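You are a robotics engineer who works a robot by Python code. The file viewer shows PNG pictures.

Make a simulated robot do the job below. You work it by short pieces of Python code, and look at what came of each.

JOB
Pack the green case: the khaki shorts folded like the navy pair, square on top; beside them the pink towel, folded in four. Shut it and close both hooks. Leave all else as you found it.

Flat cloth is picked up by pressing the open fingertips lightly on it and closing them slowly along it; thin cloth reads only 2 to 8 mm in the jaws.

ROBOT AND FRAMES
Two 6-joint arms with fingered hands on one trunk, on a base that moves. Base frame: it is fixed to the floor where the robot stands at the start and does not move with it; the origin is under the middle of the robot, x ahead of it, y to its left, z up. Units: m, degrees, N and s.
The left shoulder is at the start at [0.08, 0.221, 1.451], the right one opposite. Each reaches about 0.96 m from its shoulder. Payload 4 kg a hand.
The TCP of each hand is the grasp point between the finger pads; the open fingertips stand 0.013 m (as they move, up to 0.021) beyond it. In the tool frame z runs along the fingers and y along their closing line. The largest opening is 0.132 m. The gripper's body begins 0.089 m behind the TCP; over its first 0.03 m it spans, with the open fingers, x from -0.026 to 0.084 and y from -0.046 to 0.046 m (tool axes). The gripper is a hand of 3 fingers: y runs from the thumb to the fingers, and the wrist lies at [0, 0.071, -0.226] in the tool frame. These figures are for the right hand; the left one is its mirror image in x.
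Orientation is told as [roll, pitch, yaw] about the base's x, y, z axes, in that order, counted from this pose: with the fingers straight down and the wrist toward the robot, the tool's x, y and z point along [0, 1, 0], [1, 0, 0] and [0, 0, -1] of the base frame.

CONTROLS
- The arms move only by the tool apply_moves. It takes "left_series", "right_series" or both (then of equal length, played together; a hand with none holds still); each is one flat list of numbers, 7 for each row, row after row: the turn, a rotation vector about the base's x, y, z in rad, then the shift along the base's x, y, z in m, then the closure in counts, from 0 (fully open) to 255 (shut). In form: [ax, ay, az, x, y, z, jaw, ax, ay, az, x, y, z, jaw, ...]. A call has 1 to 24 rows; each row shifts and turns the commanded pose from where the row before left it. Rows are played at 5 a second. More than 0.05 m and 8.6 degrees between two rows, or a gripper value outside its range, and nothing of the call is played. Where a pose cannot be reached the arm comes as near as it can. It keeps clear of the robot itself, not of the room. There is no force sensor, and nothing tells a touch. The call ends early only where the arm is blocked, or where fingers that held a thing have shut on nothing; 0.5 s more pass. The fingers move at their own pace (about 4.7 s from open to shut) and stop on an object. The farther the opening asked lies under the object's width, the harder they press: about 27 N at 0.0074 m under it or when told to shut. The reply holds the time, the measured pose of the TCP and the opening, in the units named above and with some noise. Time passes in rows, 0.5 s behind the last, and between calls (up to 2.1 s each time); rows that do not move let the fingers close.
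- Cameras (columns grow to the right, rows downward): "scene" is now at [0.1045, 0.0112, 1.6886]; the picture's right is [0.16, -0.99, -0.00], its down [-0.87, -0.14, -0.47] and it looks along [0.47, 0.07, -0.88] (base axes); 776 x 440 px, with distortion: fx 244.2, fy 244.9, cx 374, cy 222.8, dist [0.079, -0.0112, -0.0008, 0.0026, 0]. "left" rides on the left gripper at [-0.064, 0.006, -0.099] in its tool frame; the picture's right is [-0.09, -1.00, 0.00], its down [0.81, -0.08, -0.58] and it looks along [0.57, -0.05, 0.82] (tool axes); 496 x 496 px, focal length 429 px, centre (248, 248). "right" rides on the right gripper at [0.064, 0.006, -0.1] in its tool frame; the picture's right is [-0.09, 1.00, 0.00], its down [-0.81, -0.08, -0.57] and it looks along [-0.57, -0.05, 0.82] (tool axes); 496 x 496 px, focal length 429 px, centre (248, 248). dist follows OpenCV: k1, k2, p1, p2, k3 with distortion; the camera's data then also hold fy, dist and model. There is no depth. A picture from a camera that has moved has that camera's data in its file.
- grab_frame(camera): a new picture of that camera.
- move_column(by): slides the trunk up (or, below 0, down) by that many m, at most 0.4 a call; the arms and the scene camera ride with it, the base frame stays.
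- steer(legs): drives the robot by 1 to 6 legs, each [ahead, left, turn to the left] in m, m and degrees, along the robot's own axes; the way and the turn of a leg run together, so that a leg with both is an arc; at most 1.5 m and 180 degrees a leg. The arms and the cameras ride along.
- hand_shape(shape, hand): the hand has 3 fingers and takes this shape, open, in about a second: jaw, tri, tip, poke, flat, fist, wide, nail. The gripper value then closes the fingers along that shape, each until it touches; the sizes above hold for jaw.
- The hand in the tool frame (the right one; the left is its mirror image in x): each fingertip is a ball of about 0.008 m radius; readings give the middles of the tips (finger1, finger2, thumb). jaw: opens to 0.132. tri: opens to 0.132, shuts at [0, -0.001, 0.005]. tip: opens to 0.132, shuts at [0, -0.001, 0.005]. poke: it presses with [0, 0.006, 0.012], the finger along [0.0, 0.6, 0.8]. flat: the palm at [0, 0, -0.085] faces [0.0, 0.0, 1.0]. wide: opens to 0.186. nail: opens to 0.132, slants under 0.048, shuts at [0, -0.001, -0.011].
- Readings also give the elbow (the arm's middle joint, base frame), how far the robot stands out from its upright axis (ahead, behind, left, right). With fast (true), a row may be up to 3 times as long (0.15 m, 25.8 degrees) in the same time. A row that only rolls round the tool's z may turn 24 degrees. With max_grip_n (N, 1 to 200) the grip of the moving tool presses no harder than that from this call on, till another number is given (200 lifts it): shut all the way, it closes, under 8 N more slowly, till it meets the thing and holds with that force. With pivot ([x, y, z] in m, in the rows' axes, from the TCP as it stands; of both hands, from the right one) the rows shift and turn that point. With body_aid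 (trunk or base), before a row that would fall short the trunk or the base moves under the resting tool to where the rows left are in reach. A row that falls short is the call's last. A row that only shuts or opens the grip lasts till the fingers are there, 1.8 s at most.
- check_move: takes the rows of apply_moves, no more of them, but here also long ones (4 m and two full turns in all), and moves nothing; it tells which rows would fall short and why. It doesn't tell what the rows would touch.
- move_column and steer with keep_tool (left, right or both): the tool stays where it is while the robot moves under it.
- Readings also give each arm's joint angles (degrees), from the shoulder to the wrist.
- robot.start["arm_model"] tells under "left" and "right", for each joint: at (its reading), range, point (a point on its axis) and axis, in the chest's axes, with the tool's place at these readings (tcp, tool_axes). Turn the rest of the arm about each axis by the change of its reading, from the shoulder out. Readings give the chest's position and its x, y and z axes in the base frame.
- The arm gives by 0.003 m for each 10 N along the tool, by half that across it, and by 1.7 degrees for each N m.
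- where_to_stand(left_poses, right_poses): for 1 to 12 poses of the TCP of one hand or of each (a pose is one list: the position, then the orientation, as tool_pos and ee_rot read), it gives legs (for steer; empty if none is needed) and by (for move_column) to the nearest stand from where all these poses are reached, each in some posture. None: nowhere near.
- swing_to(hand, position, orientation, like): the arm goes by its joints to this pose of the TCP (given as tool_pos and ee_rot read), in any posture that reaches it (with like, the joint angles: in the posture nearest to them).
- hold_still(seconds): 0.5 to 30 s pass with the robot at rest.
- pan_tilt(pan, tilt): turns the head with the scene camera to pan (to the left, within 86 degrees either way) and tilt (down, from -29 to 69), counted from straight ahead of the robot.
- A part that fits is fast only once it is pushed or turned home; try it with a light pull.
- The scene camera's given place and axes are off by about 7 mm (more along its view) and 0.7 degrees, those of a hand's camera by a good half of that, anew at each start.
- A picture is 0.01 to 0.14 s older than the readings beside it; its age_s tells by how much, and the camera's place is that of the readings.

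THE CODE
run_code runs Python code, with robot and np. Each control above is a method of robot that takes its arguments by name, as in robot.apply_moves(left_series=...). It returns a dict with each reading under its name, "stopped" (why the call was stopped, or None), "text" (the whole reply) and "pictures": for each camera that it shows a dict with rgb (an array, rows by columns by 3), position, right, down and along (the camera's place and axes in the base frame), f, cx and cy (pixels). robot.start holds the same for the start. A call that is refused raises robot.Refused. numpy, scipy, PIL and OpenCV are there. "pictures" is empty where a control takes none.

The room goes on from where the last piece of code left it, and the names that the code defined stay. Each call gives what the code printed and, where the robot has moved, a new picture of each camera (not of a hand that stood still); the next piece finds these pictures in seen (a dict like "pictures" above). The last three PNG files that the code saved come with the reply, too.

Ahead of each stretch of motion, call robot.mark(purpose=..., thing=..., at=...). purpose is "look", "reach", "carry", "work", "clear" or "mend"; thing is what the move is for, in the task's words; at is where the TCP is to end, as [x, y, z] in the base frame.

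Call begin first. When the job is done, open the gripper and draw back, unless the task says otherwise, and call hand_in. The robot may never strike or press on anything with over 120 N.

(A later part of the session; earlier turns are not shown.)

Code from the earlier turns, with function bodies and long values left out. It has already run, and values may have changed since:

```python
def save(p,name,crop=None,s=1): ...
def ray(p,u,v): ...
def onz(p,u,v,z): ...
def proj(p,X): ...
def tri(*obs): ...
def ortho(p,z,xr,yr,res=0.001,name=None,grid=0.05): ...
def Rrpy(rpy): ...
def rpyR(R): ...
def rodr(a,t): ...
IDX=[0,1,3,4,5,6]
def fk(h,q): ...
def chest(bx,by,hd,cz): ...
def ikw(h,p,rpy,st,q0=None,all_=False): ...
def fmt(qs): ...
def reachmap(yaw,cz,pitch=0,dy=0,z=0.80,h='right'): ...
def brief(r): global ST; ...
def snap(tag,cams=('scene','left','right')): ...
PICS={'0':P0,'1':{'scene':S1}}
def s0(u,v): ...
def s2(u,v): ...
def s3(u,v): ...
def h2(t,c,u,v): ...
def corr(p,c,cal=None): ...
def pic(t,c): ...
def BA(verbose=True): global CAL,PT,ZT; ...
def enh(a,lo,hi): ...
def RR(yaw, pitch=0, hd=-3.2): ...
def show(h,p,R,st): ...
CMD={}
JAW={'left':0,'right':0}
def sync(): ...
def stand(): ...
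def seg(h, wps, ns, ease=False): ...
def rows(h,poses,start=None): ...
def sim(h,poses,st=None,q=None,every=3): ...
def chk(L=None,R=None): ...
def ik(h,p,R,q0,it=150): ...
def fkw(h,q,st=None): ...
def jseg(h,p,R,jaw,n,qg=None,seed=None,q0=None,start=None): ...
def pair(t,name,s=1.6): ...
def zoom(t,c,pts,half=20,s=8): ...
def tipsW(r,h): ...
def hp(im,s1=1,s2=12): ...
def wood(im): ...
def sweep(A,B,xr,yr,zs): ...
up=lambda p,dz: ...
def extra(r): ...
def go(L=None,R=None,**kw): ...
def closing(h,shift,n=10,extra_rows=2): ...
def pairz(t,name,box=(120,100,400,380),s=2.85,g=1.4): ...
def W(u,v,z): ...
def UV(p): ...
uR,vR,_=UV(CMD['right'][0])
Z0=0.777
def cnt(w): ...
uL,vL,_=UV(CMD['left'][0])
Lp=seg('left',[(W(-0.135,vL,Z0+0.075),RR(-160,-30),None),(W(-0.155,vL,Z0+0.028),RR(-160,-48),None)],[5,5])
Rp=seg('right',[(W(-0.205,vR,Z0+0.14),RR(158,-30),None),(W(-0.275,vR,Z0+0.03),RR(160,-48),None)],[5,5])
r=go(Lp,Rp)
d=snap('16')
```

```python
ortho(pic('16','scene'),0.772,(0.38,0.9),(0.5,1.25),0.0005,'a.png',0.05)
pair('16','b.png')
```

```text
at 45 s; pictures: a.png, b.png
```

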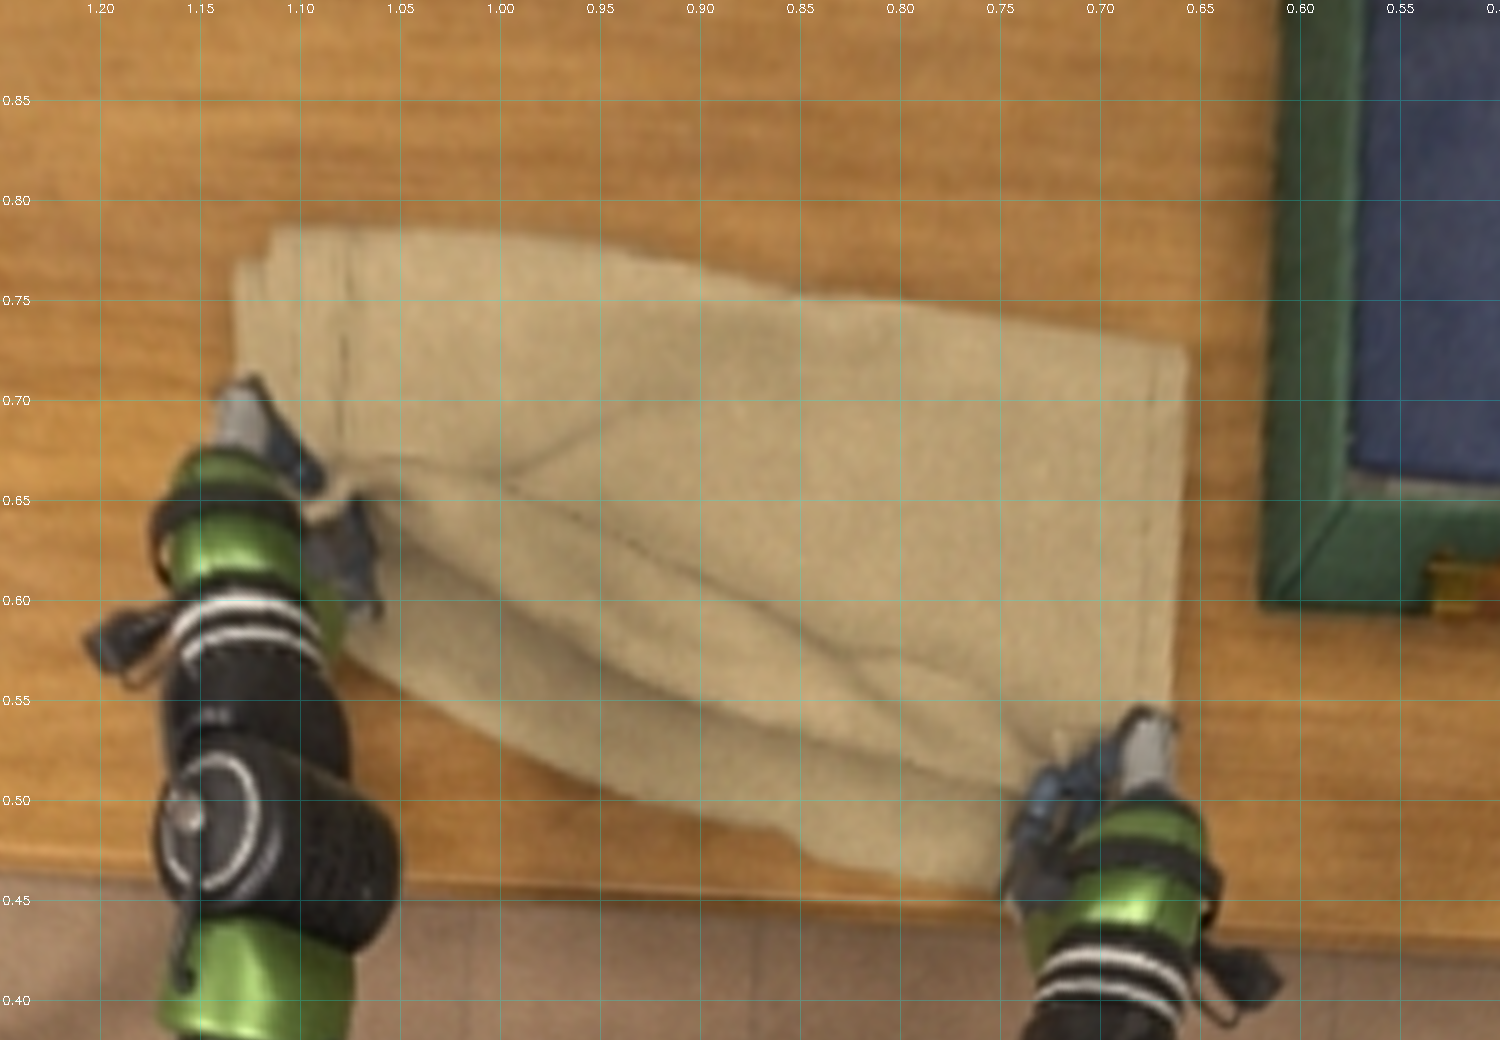

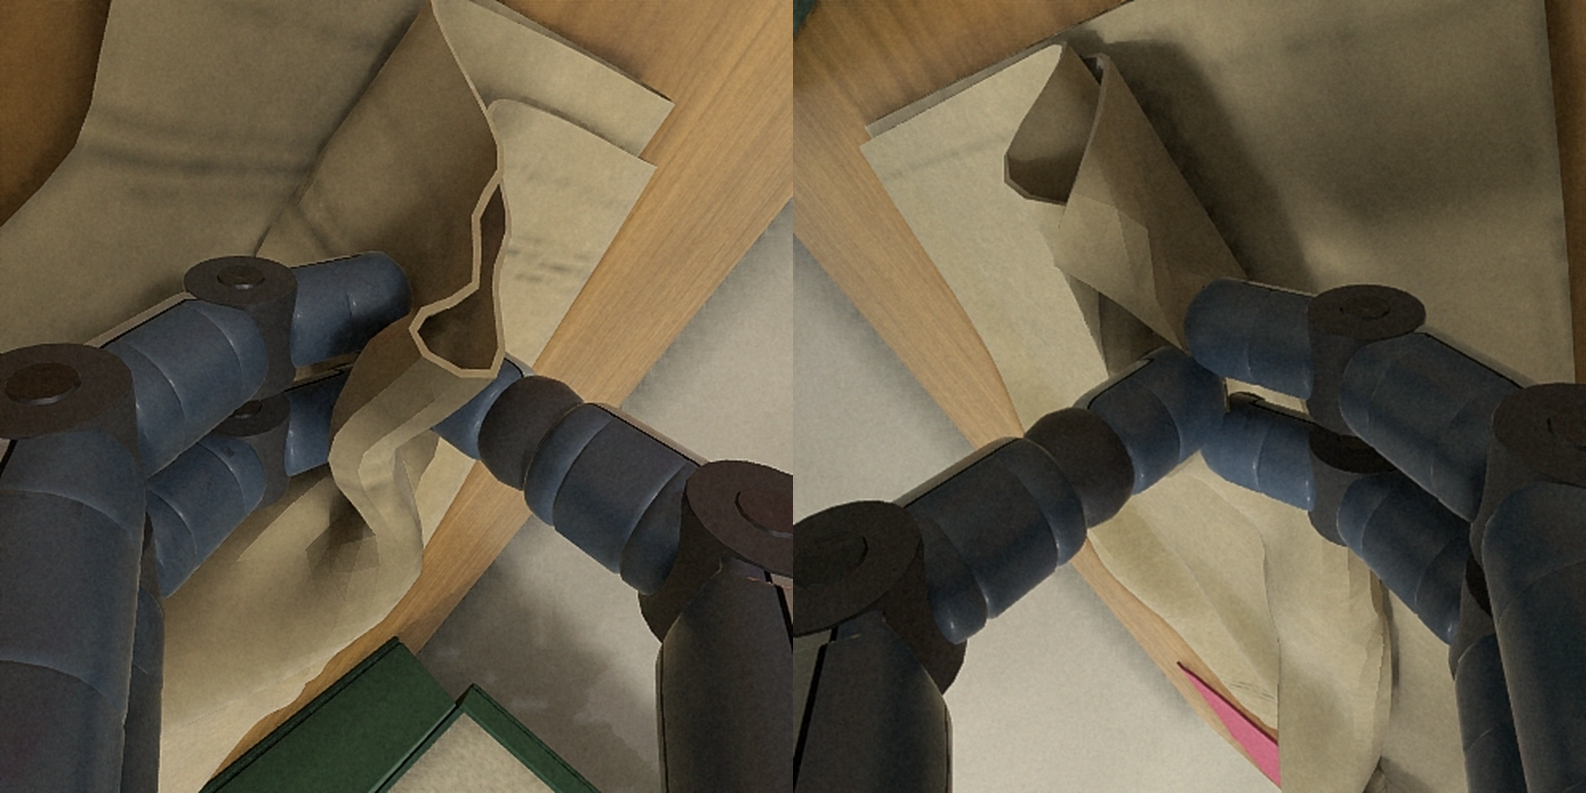

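```python
def release(h,w=0.05,back=0.07,rise=0.02,n1=7,n2=4,keep='fingers'):
    p,R=CMD[h];s=-1 if keep=='fingers' else (1 if keep=='thumb' else 0)
    p1=p+s*R[:,1]*(w-0.012)/2
    return seg(h,[(p1,None,cnt(w)),(p1-R[:,2]*back+[0,0,rise],None,None)],[n1,n2])
JAW['left']=JAW['right']=cnt(0.01)
Lp=release('left',rise=0.0);Rp=release('right',rise=0.0)
sim('left',Lp,every=5);sim('right',Rp,every=5)
robot.mark(purpose='clear',thing='khaki shorts',at=list(Rp[-1][0]))
r=go(Lp,Rp);d=snap('17')
ortho(pic('17','scene'),0.772,(0.38,0.9),(0.5,1.25),0.0005,'a.png',0.05);
```

```text
l 0 [0.632 1.084 0.807] [  -7  -20  119  -58  -23 -109]  elb [0.08 1.13 0.89] wr [0.42 1.07 0.91]
l 5 [0.64  1.088 0.816] [  -6  -18  119  -52  -23 -114]  elb [0.09 1.13 0.89] wr [0.43 1.08 0.92]
l 10 [0.59  1.092 0.865] [  -7  -26  133  -45  -28 -123]  elb [0.04 1.14 0.9 ] wr [0.38 1.08 0.97]
r 0 [0.491 0.72  0.809] [-34 -35 129 -82 -48 -83]  elb [-0.01  0.58  0.93] wr [0.28 0.76 0.91]
r 5 [0.499 0.715 0.818] [-31 -35 130 -80 -45 -86]  elb [-0.01  0.59  0.93] wr [0.29 0.75 0.92]
r 10 [0.449 0.717 0.867] [-43 -42 141 -80 -58 -88]  elb [-0.02  0.53  0.95] wr [0.24 0.75 0.97]
t 48.2 stopped None base [0.0751, 0.8997, -3.1] chest [0.0811, 0.9031, 1.2602]
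  left [0.59, 1.0916, 0.8659] [21.0, 44.7, -154.7] w 0.05 q [-8.0, -26.2, 0.0, 132.4, -47.9, -28.0, -119.7]
  right [0.4491, 0.7165, 0.8675] [-21.1, 44.4, 148.1] w 0.0493 q [-42.7, -43.1, 0.0, 140.7, -80.7, -56.4, -86.6]
  err left [-0.2 -0.1  0.8] mm [ 0.  -0.4 -0.2] tips [[-0.012, 0.0334, 0.005], [0.011, 0.0328, 0.0049], [-0.0007, -0.0336, 0.0046]]
  err right [ 0.1 -0.4  0.4] mm [ 0.1 -0.2  0.1] tips [[0.0126, 0.0327, 0.0048], [-0.0125, 0.0325, 0.0053], [-0.0006, -0.0341, 0.0038]]
at 48 s; pictures: scene, right, left, a.png
```

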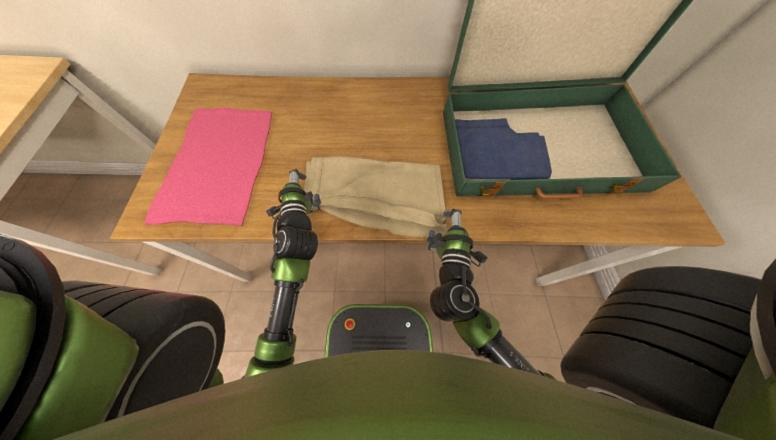

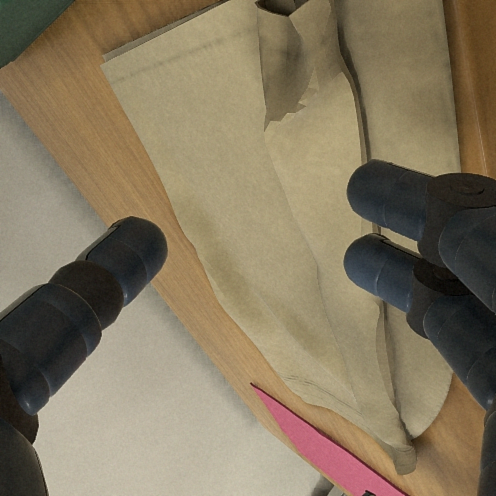

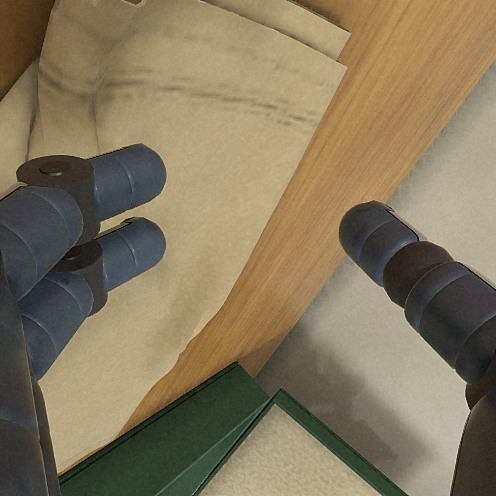

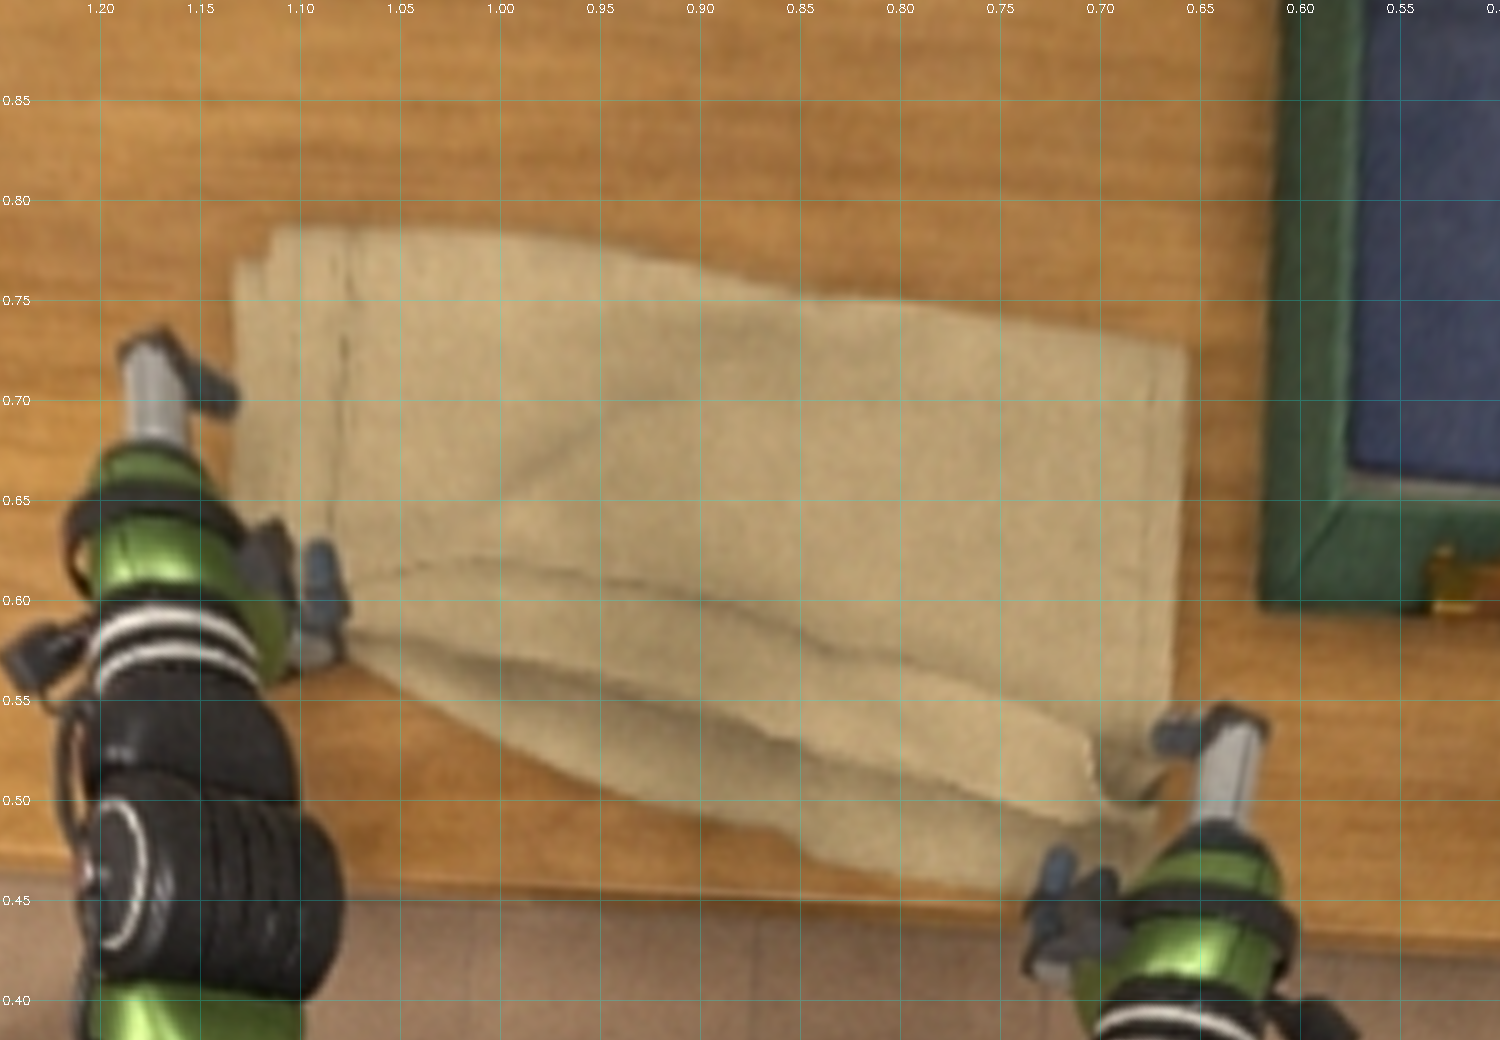

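```python
d=snap('18')
ortho(pic('18','scene'),0.775,(0.38,0.9),(0.5,1.25),0.0005,'a.png',0.05)
pair('18','b.png')
ortho(pic('18','right'),0.78,(0.40,0.75),(0.62,1.2),0.0004,'c.png',0.05);
```

```text
at 48 s; pictures: a.png, b.png, c.png
```

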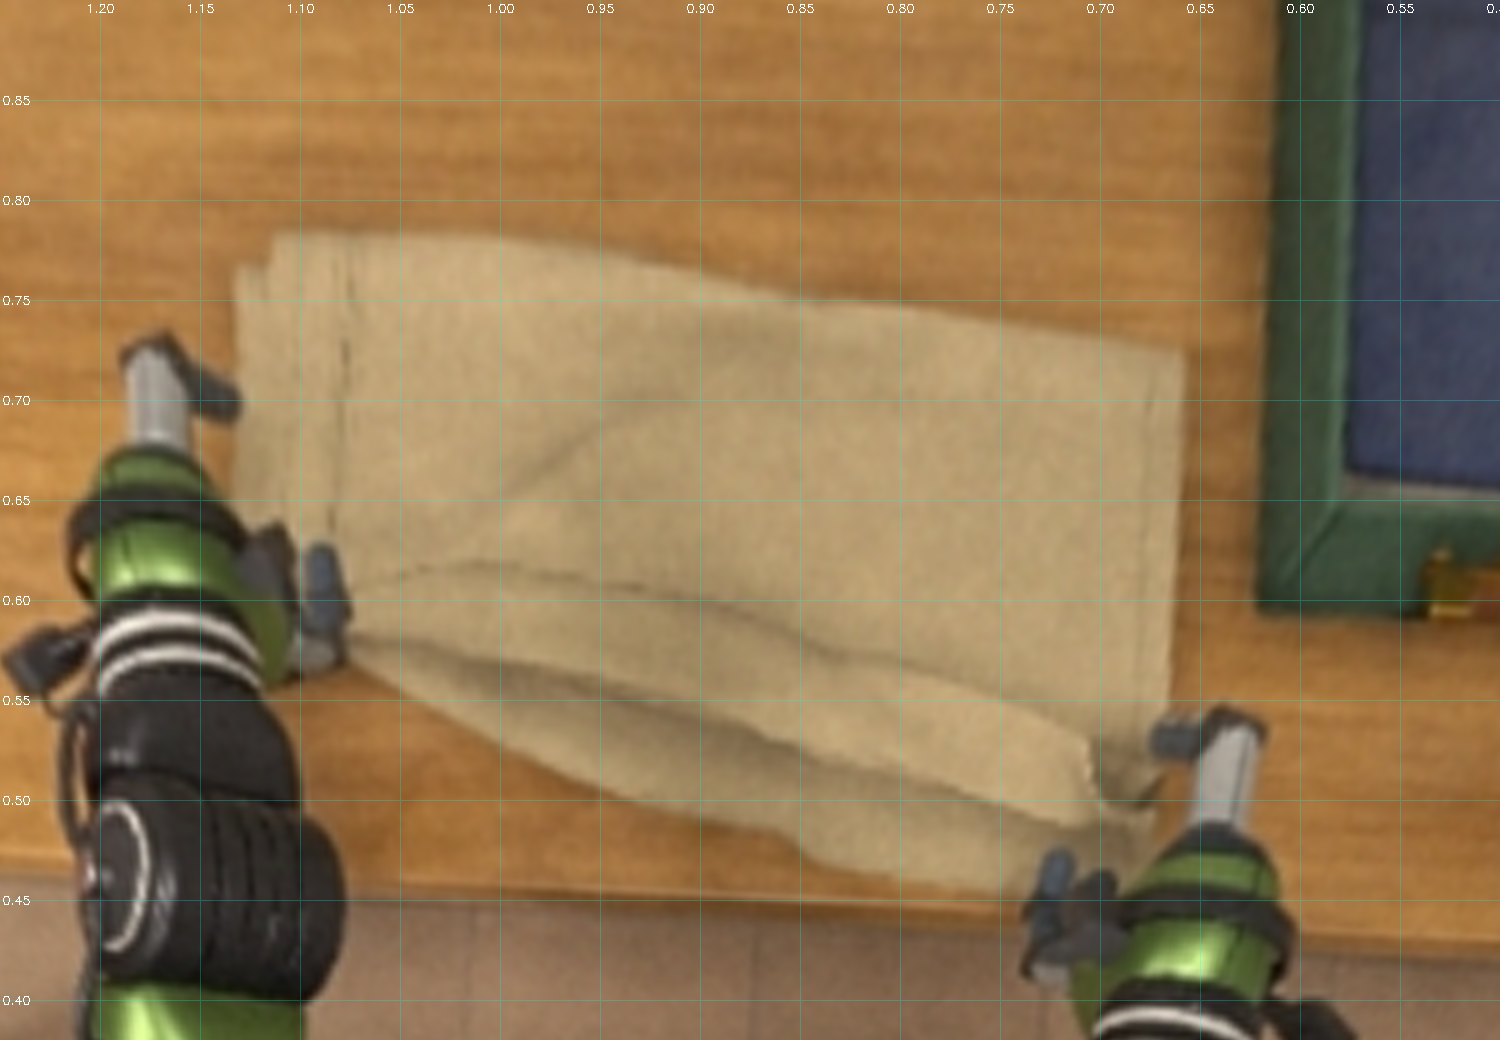

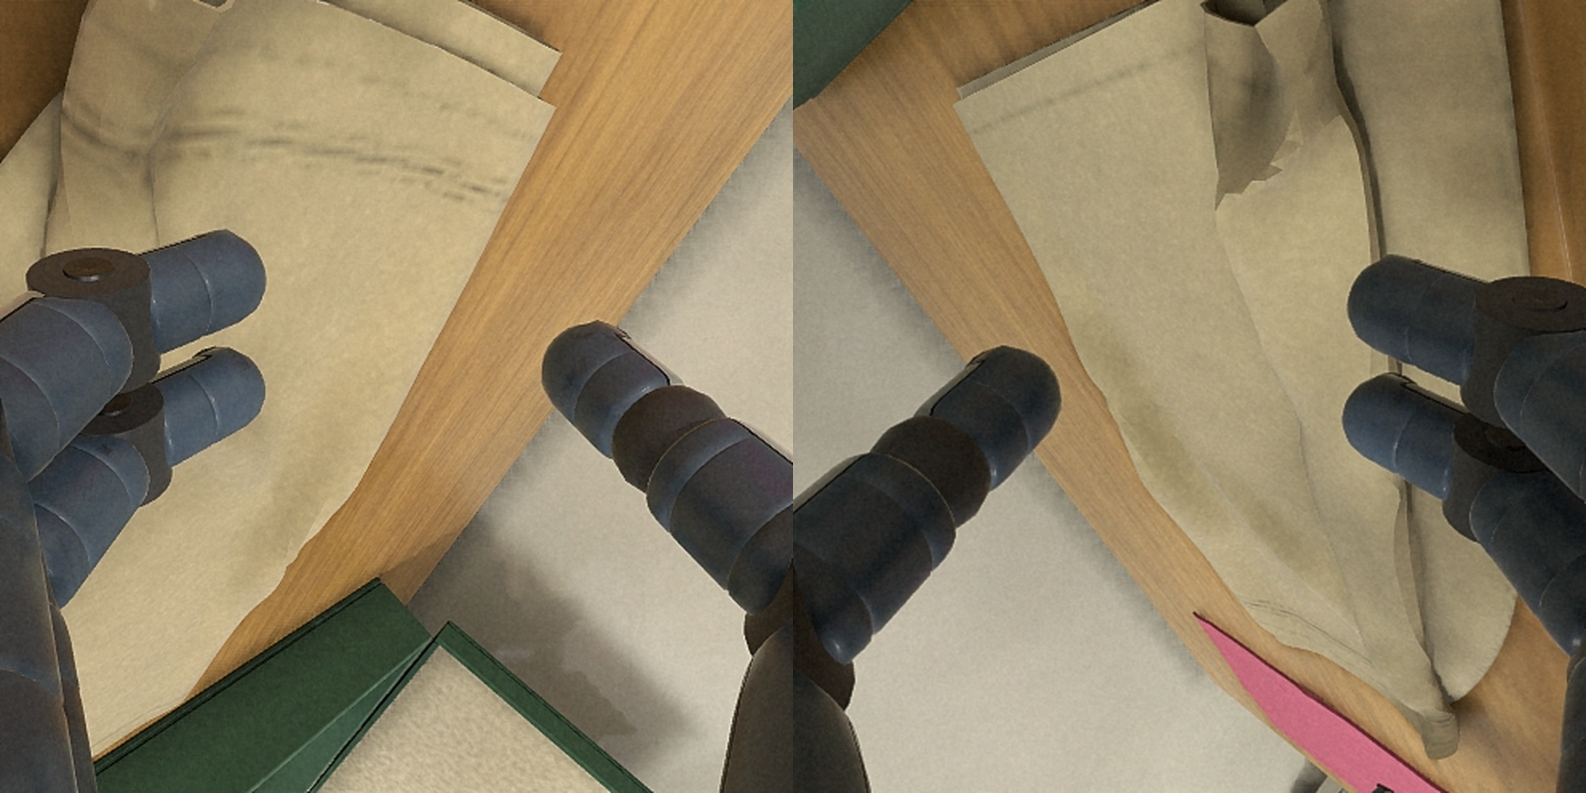

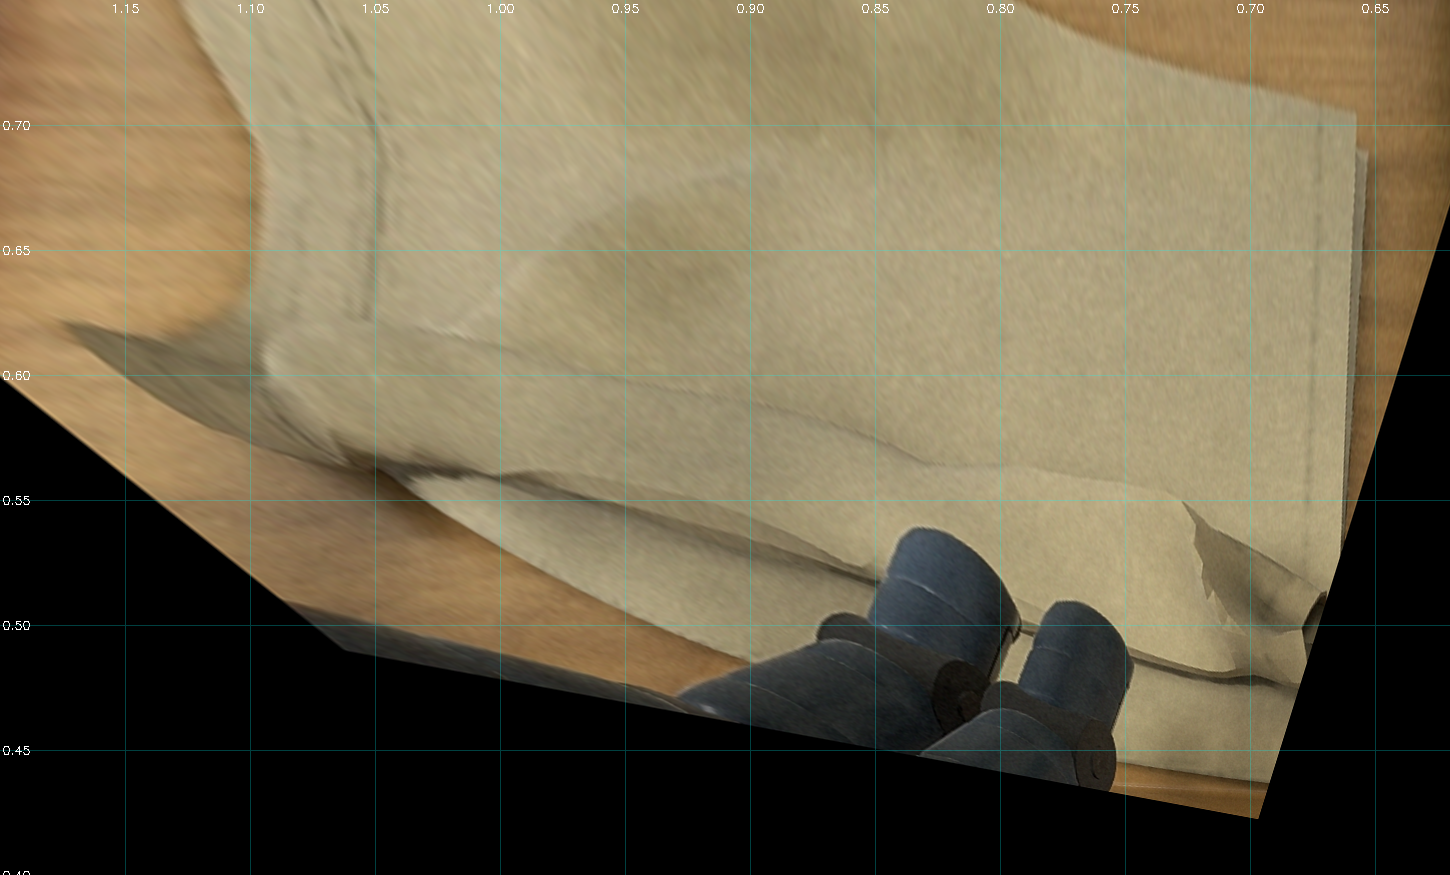

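```python
def segdist(a,b,c,d):
    s=np.linspace(0,1,12)[:,None];P=a+(b-a)*s;Q=c+(d-c)*s
    return np.linalg.norm(P[:,None]-Q[None],axis=2).min()
def caps(h,q,st):
    c,Rc=chest(*st);P,Q,pts,ax=fk(h,q);pts=pts@Rc.T+c;ax=ax@Rc.T;P=Rc@P+c;Q=Rc@Q;sx=1 if h=='right' else -1
    T=lambda x,y,z:P+Q@np.array([x*sx,y,z])
    return [('up',pts[1],pts[2],0.06),('fore',pts[2],pts[3],0.055),('fore2',pts[3],pts[4]-0.03*(pts[4]-pts[3])/np.linalg.norm(pts[4]-pts[3]),0.04),('wrist',pts[4]-0.02*ax[4],pts[4]+0.02*ax[4],0.048),('flange',pts[4],T(0,0,-0.135),0.038),('hand',T(0,-0.02,-0.09),T(0,0.02,-0.09),0.03),('fing',T(0,0.045,-0.05),T(0,-0.045,-0.05),0.022),('cam',T(0.03,0,-0.11),T(0.075,0.006,-0.11),0.017)]
def gap(qL,qR,st):
    return min((round(segdist(a,b,c,d)-r1-r2,3),n1,n2) for n1,a,b,r1 in caps('left',qL,st) for n2,c,d,r2 in caps('right',qR,st))
def sim2(L,R,st=None,qL=None,qR=None,every=3):
    st=st or stand();qL=np.array(ST['left_joint angles']) if qL is None else qL;qR=np.array(ST['right_joint angles']) if qR is None else qR
    n=len(L or R);worst=(1,)
    for i in range(n):
        eL=eR=0
        if L: qL,eL=ikw('left',L[i][0],L[i][1],st,qL)
        if R: qR,eR=ikw('right',R[i][0],R[i][1],st,qR)
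        g=gap(qL,qR,st);worst=min(worst,g+(i,))
        if i%every==0 or i==n-1 or max(eL,eR)>1e-3:
            print(i,'L',np.round(qL[IDX]).astype(int),'FAIL %.3f'%eL if eL>1e-3 else '','R',np.round(qR[IDX]).astype(int),'FAIL %.3f'%eR if eR>1e-3 else '',float(g[0]),g[1:])
    print('worst gap',worst)
    return qL,qR
def at_thumb(t,R,w): return np.array(t)-R@np.array([0,-(w/2+0.009),0.004])
w=0.10;RL=RR(-168);RRt=RR(168)
tL0=np.array([0.635,0.955,0.779]);tL1=np.array([0.515,0.98,0.779])
tR0=np.array([0.58,0.745,0.779]);tR1=np.array([0.465,0.765,0.779])
Lp=seg('left',[(at_thumb(up(tL0,0.045),RL,w),RL,(cnt(w),)),(at_thumb(tL0,RL,w),None,None)],[9,4])
Rp=seg('right',[(at_thumb(up(tR0,0.045),RRt,w),RRt,(cnt(w),)),(at_thumb(tR0,RRt,w),None,None)],[9,4])
qL,qR=sim2(Lp,Rp)
sim2([(at_thumb(tL1,RL,w),RL,0)],[(at_thumb(tR1,RRt,w),RRt,0)],qL=qL,qR=qR)
for p,R,j in Rp: print(p,(p+R@[0,0.058,0.013]),end=' | ')
chk(Lp,Rp)
```

```text
0 L [ -10  -23  134  -39  -36 -130]  R [ -39  -39  142  -69  -56 -100]  0.218 ('wrist', 'wrist')
3 L [ -18  -13  133  -30  -60 -143]  R [ -30  -26  142  -41  -64 -131]  0.149 ('wrist', 'wrist')
6 L [ -23   -1  126  -26  -81 -149]  R [ -24  -11  136  -27  -81 -147]  0.08 ('wrist', 'wrist')
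9 L [ -25    6  117  -23  -89 -150]  R [ -22   -2  127  -21  -89 -153]  0.033 ('wrist', 'wrist')
12 L [ -25    3  114  -23  -84 -147]  R [ -22   -5  123  -21  -84 -150]  0.033 ('wrist', 'wrist')
worst gap (np.float64(0.033), 'wrist', 'wrist', 8)
0 L [ -33  -14  132  -27  -87 -142]  R [ -36  -20  136  -29  -87 -138]  0.039 ('wrist', 'wrist')
worst gap (np.float64(0.039), 'wrist', 'wrist', 0)
[0.457 0.722 0.863] [0.427 0.743 0.816] | [0.465 0.727 0.858] [0.431 0.747 0.815] | [0.474 0.731 0.854] [0.435 0.751 0.814] | [0.482 0.736 0.85 ] [0.439 0.755 0.813] | [0.49  0.741 0.845] [0.444 0.759 0.813] | [0.498 0.746 0.841] [0.449 0.764 0.813] | [0.507 0.751 0.837] [0.454 0.768 0.814] | [0.515 0.756 0.832] [0.461 0.772 0.814] | [0.523 0.76  0.828] [0.467 0.776 0.815] | [0.523 0.76  0.817] [0.467 0.776 0.804] | [0.523 0.76  0.806] [0.467 0.776 0.793] | [0.523 0.76  0.794] [0.467 0.776 0.781] | [0.523 0.76  0.783] [0.467 0.776 0.77 ] | every row is in reach
left fingertips at the last pose, as now bent (base frame): [[0.542, 0.952, 0.779], [0.546, 0.929, 0.779], [0.61, 0.951, 0.78]]
right fingertips at the last pose, as now bent (base frame): [[0.488, 0.757, 0.779], [0.494, 0.78, 0.779], [0.556, 0.751, 0.78]]
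at 48 s; pictures: scene
```

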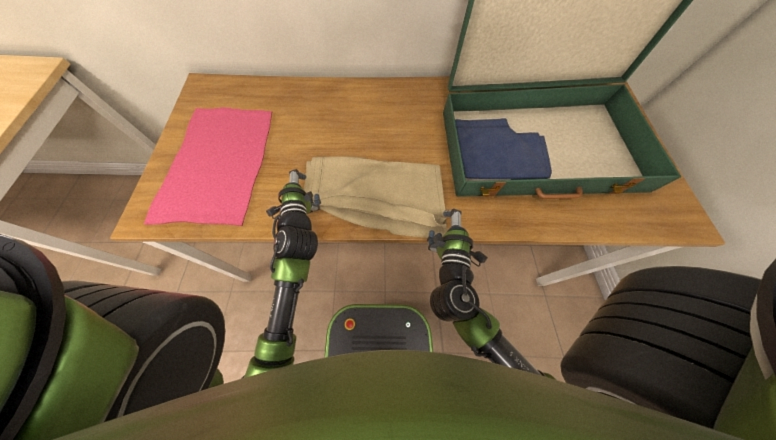

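```python
RL=RR(-168,3);RRt=RR(168,3)
Lp=seg('left',[(at_thumb(up(tL0,0.05),RL,w),RL,(cnt(w),)),(at_thumb(tL0,RL,w),None,None)],[9,4])
Rp=seg('right',[(at_thumb(up(tR0,0.05),RRt,w),RRt,(cnt(w),)),(at_thumb(tR0,RRt,w),None,None)],[9,4])
robot.mark(purpose='mend',thing='khaki shorts',at=list(Rp[-1][0]))
r=go(Lp,Rp);d=snap('19')
```

```text
t 51.5 stopped None base [0.0751, 0.8997, -3.0] chest [0.083, 0.9032, 1.2602]
  left [0.5768, 0.946, 0.7866] [-0.6, -2.8, -171.4] w 0.1008 q [-25.2, 5.0, 0.0, 112.9, -21.7, -87.0, -148.2]
  right [0.5242, 0.7595, 0.7854] [0.8, -2.8, 164.8] w 0.1004 q [-20.5, -3.6, 0.0, 122.4, -19.6, -86.6, -152.1]
  err left [-0.2  0.   0.6] mm [-0.  -0.1 -0.2] tips [[-0.0121, 0.0579, 0.0051], [0.0122, 0.0584, 0.0059], [-0.0004, -0.0581, 0.0038]]
  err right [ 0.8 -1.  -0.6] mm [-0.2 -0.1  0. ] tips [[0.0117, 0.0582, 0.0054], [-0.0123, 0.0577, 0.0053], [-0.0004, -0.0586, 0.0045]]
at 51 s; pictures: scene, right, left
```

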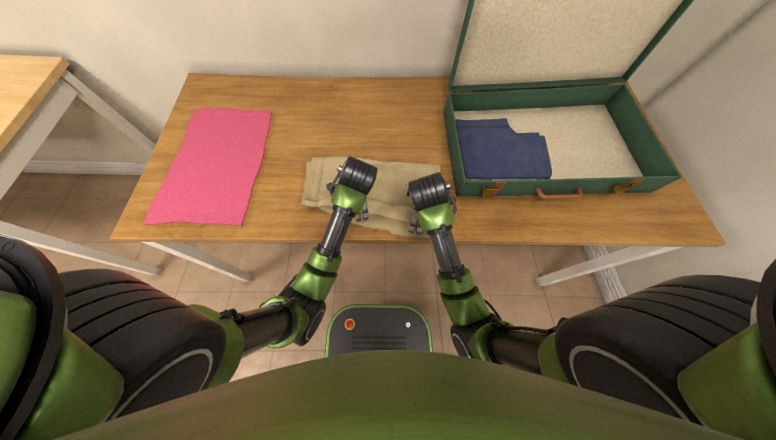

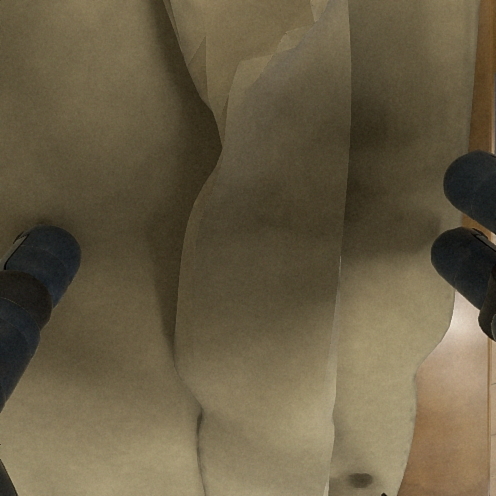

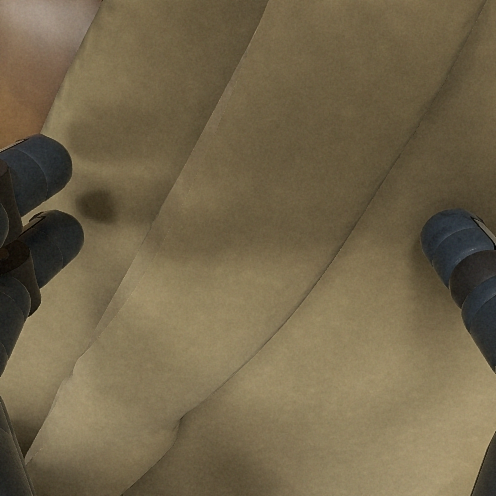

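```python
f=0.62
Lp=seg('left',[(at_thumb(tL0+(tL1-tL0)*f+[0,0,0.001],RL,w),None,None)],[8])
Rp=seg('right',[(at_thumb(tR0+(tR1-tR0)*f+[0,0,0.001],RRt,w),None,None)],[8])
robot.mark(purpose='mend',thing='khaki shorts',at=list(at_thumb(tR1,RRt,w)))
r=go(Lp,Rp);d=snap('20')
ortho(pic('20','scene'),0.775,(0.38,0.9),(0.5,1.25),0.0005,'a.png',0.05);
```

```text
t 54.2 stopped None base [0.0751, 0.8997, -3.0] chest [0.0822, 0.9032, 1.2602]
  left [0.503, 0.9613, 0.7877] [-0.6, -2.8, -171.4] w 0.1008 q [-29.0, -5.4, 0.0, 124.6, -23.6, -89.5, -145.7]
  right [0.4524, 0.7729, 0.7865] [0.7, -2.8, 164.8] w 0.1004 q [-27.7, -13.2, 0.0, 131.6, -23.4, -88.6, -146.1]
  err left [ 0.4 -0.2  0.7] mm [-0.  -0.1 -0.2] tips [[-0.0121, 0.0579, 0.0051], [0.0122, 0.0584, 0.0059], [-0.0004, -0.0581, 0.0038]]
  err right [ 0.3  0.  -0.5] mm [-0.1 -0.1  0. ] tips [[0.0117, 0.0582, 0.0054], [-0.0123, 0.0577, 0.0053], [-0.0004, -0.0586, 0.0045]]
at 54 s; pictures: scene, right, left, a.png
```

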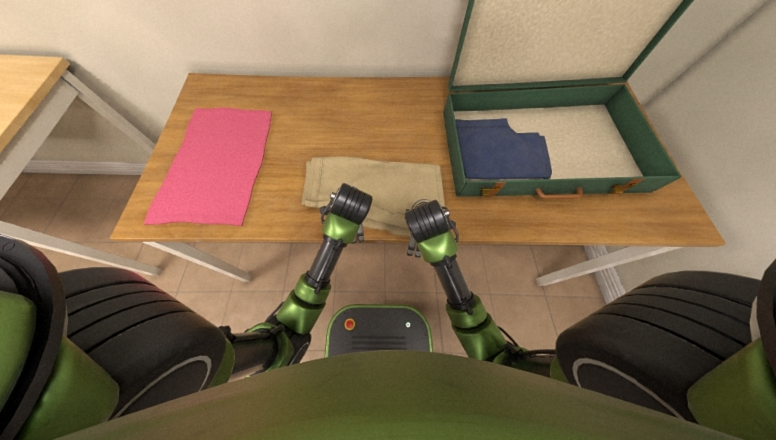

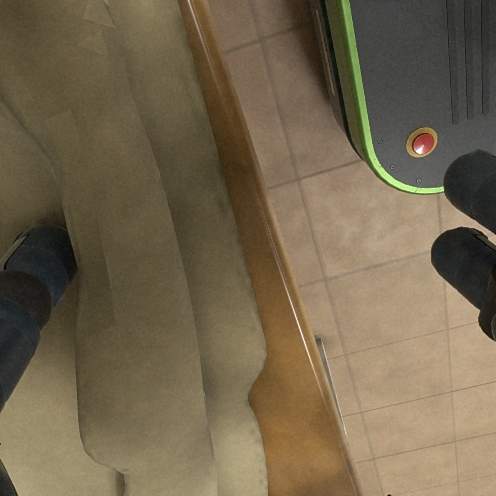

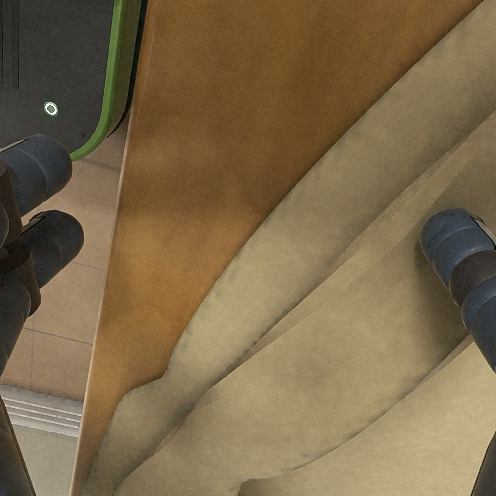

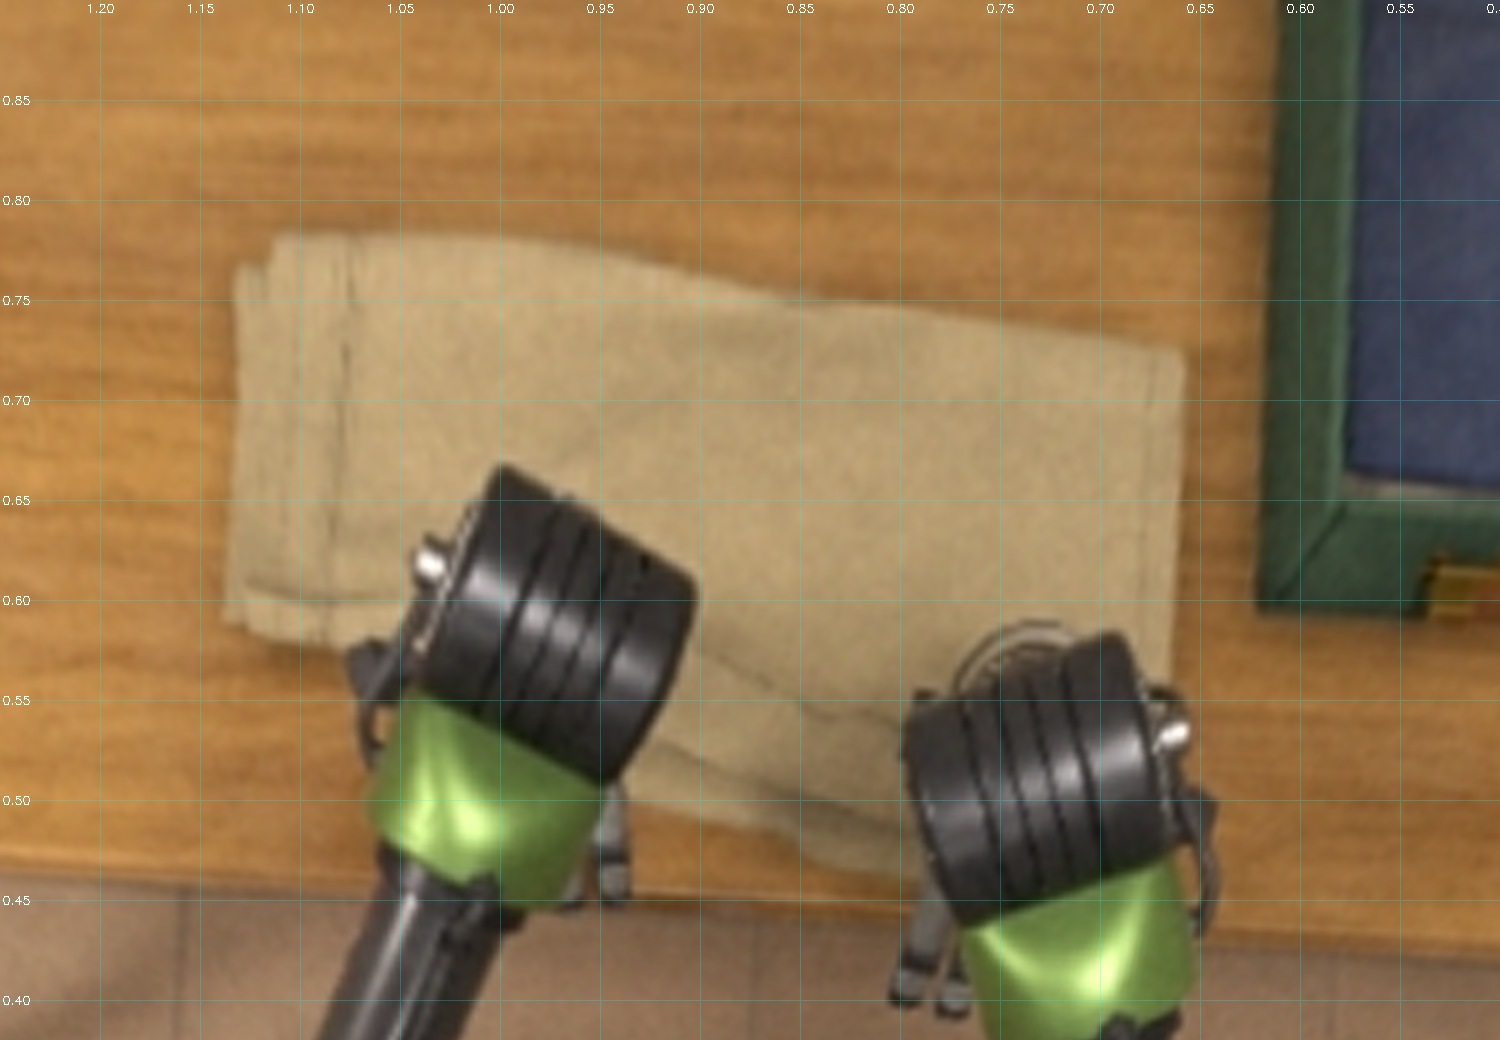

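```python
Lp=seg('left',[(at_thumb(tL0+(tL1-tL0)*1.12+[0,0,-0.002],RL,w),None,None)],[8])
Rp=seg('right',[(at_thumb(tR0+(tR1-tR0)*1.12+[0,0,0.000],RRt,w),None,None)],[8])
sim2(Lp,Rp,every=8)
r=go(Lp,Rp);d=snap('21')
ortho(pic('21','scene'),0.775,(0.38,0.9),(0.5,1.25),0.0005,'a.png',0.05);
```

```text
0 L [ -29   -6  126  -23  -90 -146]  R [ -29  -13  132  -24  -90 -145]  0.036 ('wrist', 'wrist')
7 L [ -32  -14  132  -25  -90 -142]  R [ -36  -20  137  -27  -91 -139]  0.039 ('wrist', 'wrist')
worst gap (np.float64(0.036), 'wrist', 'wrist', 0)
t 56.3 stopped None base [0.0751, 0.8997, -3.0] chest [0.0818, 0.9033, 1.2602]
  left [0.4425, 0.9741, 0.7846] [-0.5, -2.7, -171.4] w 0.1008 q [-33.6, -14.6, 0.0, 132.4, -25.9, -89.9, -141.4]
  right [0.3952, 0.7824, 0.7857] [0.7, -2.8, 164.7] w 0.0998 q [-36.0, -20.9, 0.0, 137.3, -27.3, -90.0, -138.5]
  err left [-0.1  0.1  0.6] mm [-0.1 -0.3 -0.2] tips [[-0.0121, 0.0579, 0.0051], [0.0122, 0.0584, 0.0059], [-0.0004, -0.0581, 0.0038]]
  err right [ 0.6 -0.5 -0.3] mm [-0.1 -0.1 -0.1] tips [[0.0117, 0.0582, 0.0054], [-0.0123, 0.0577, 0.0053], [-0.0004, -0.0586, 0.0045]]
at 56 s; pictures: scene, right, left, a.png
```

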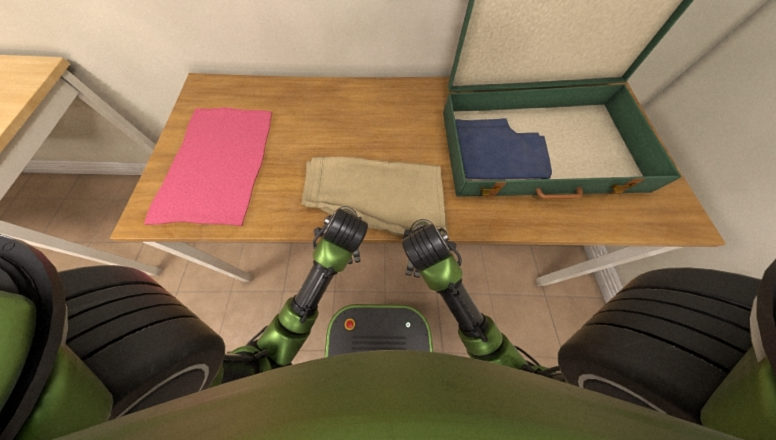

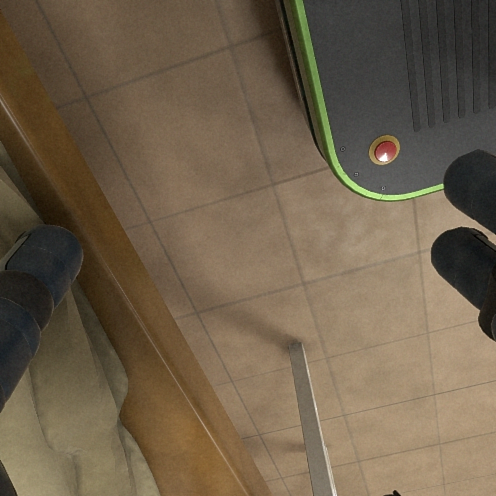

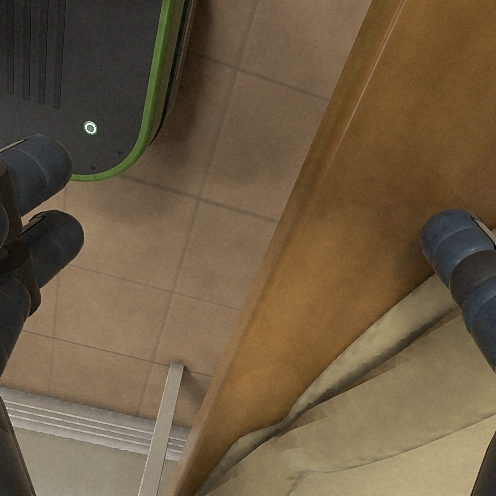

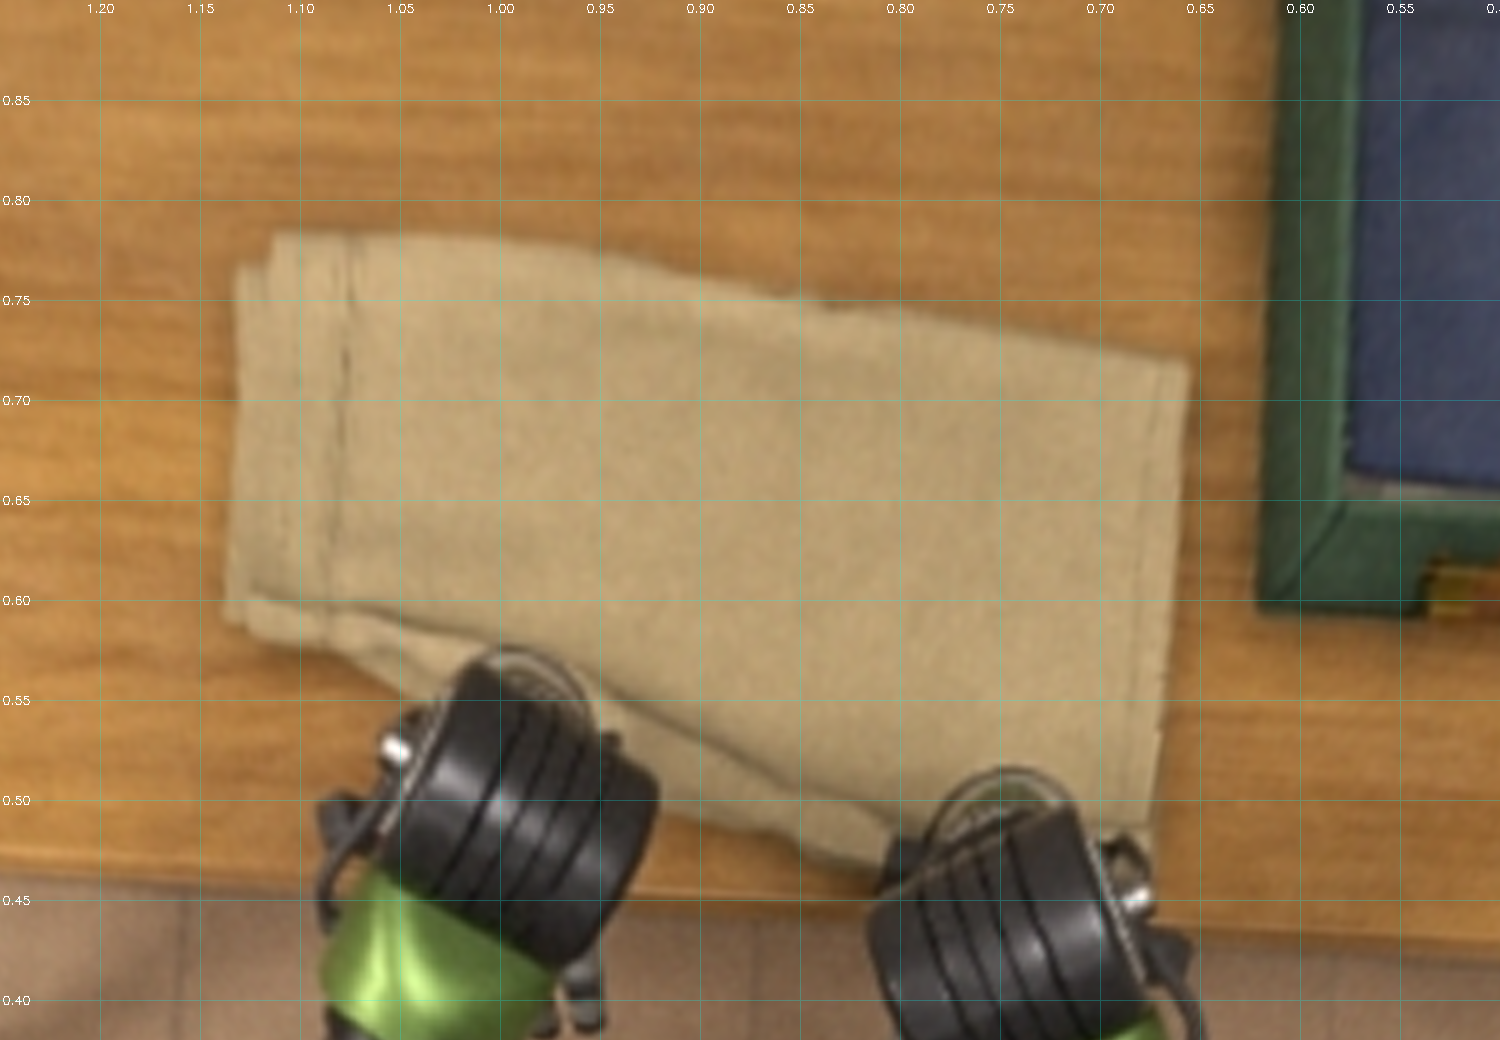

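```python
pair('20','a.png');pair('21','b.png')
```

```text
at 56 s; pictures: a.png, b.png
```

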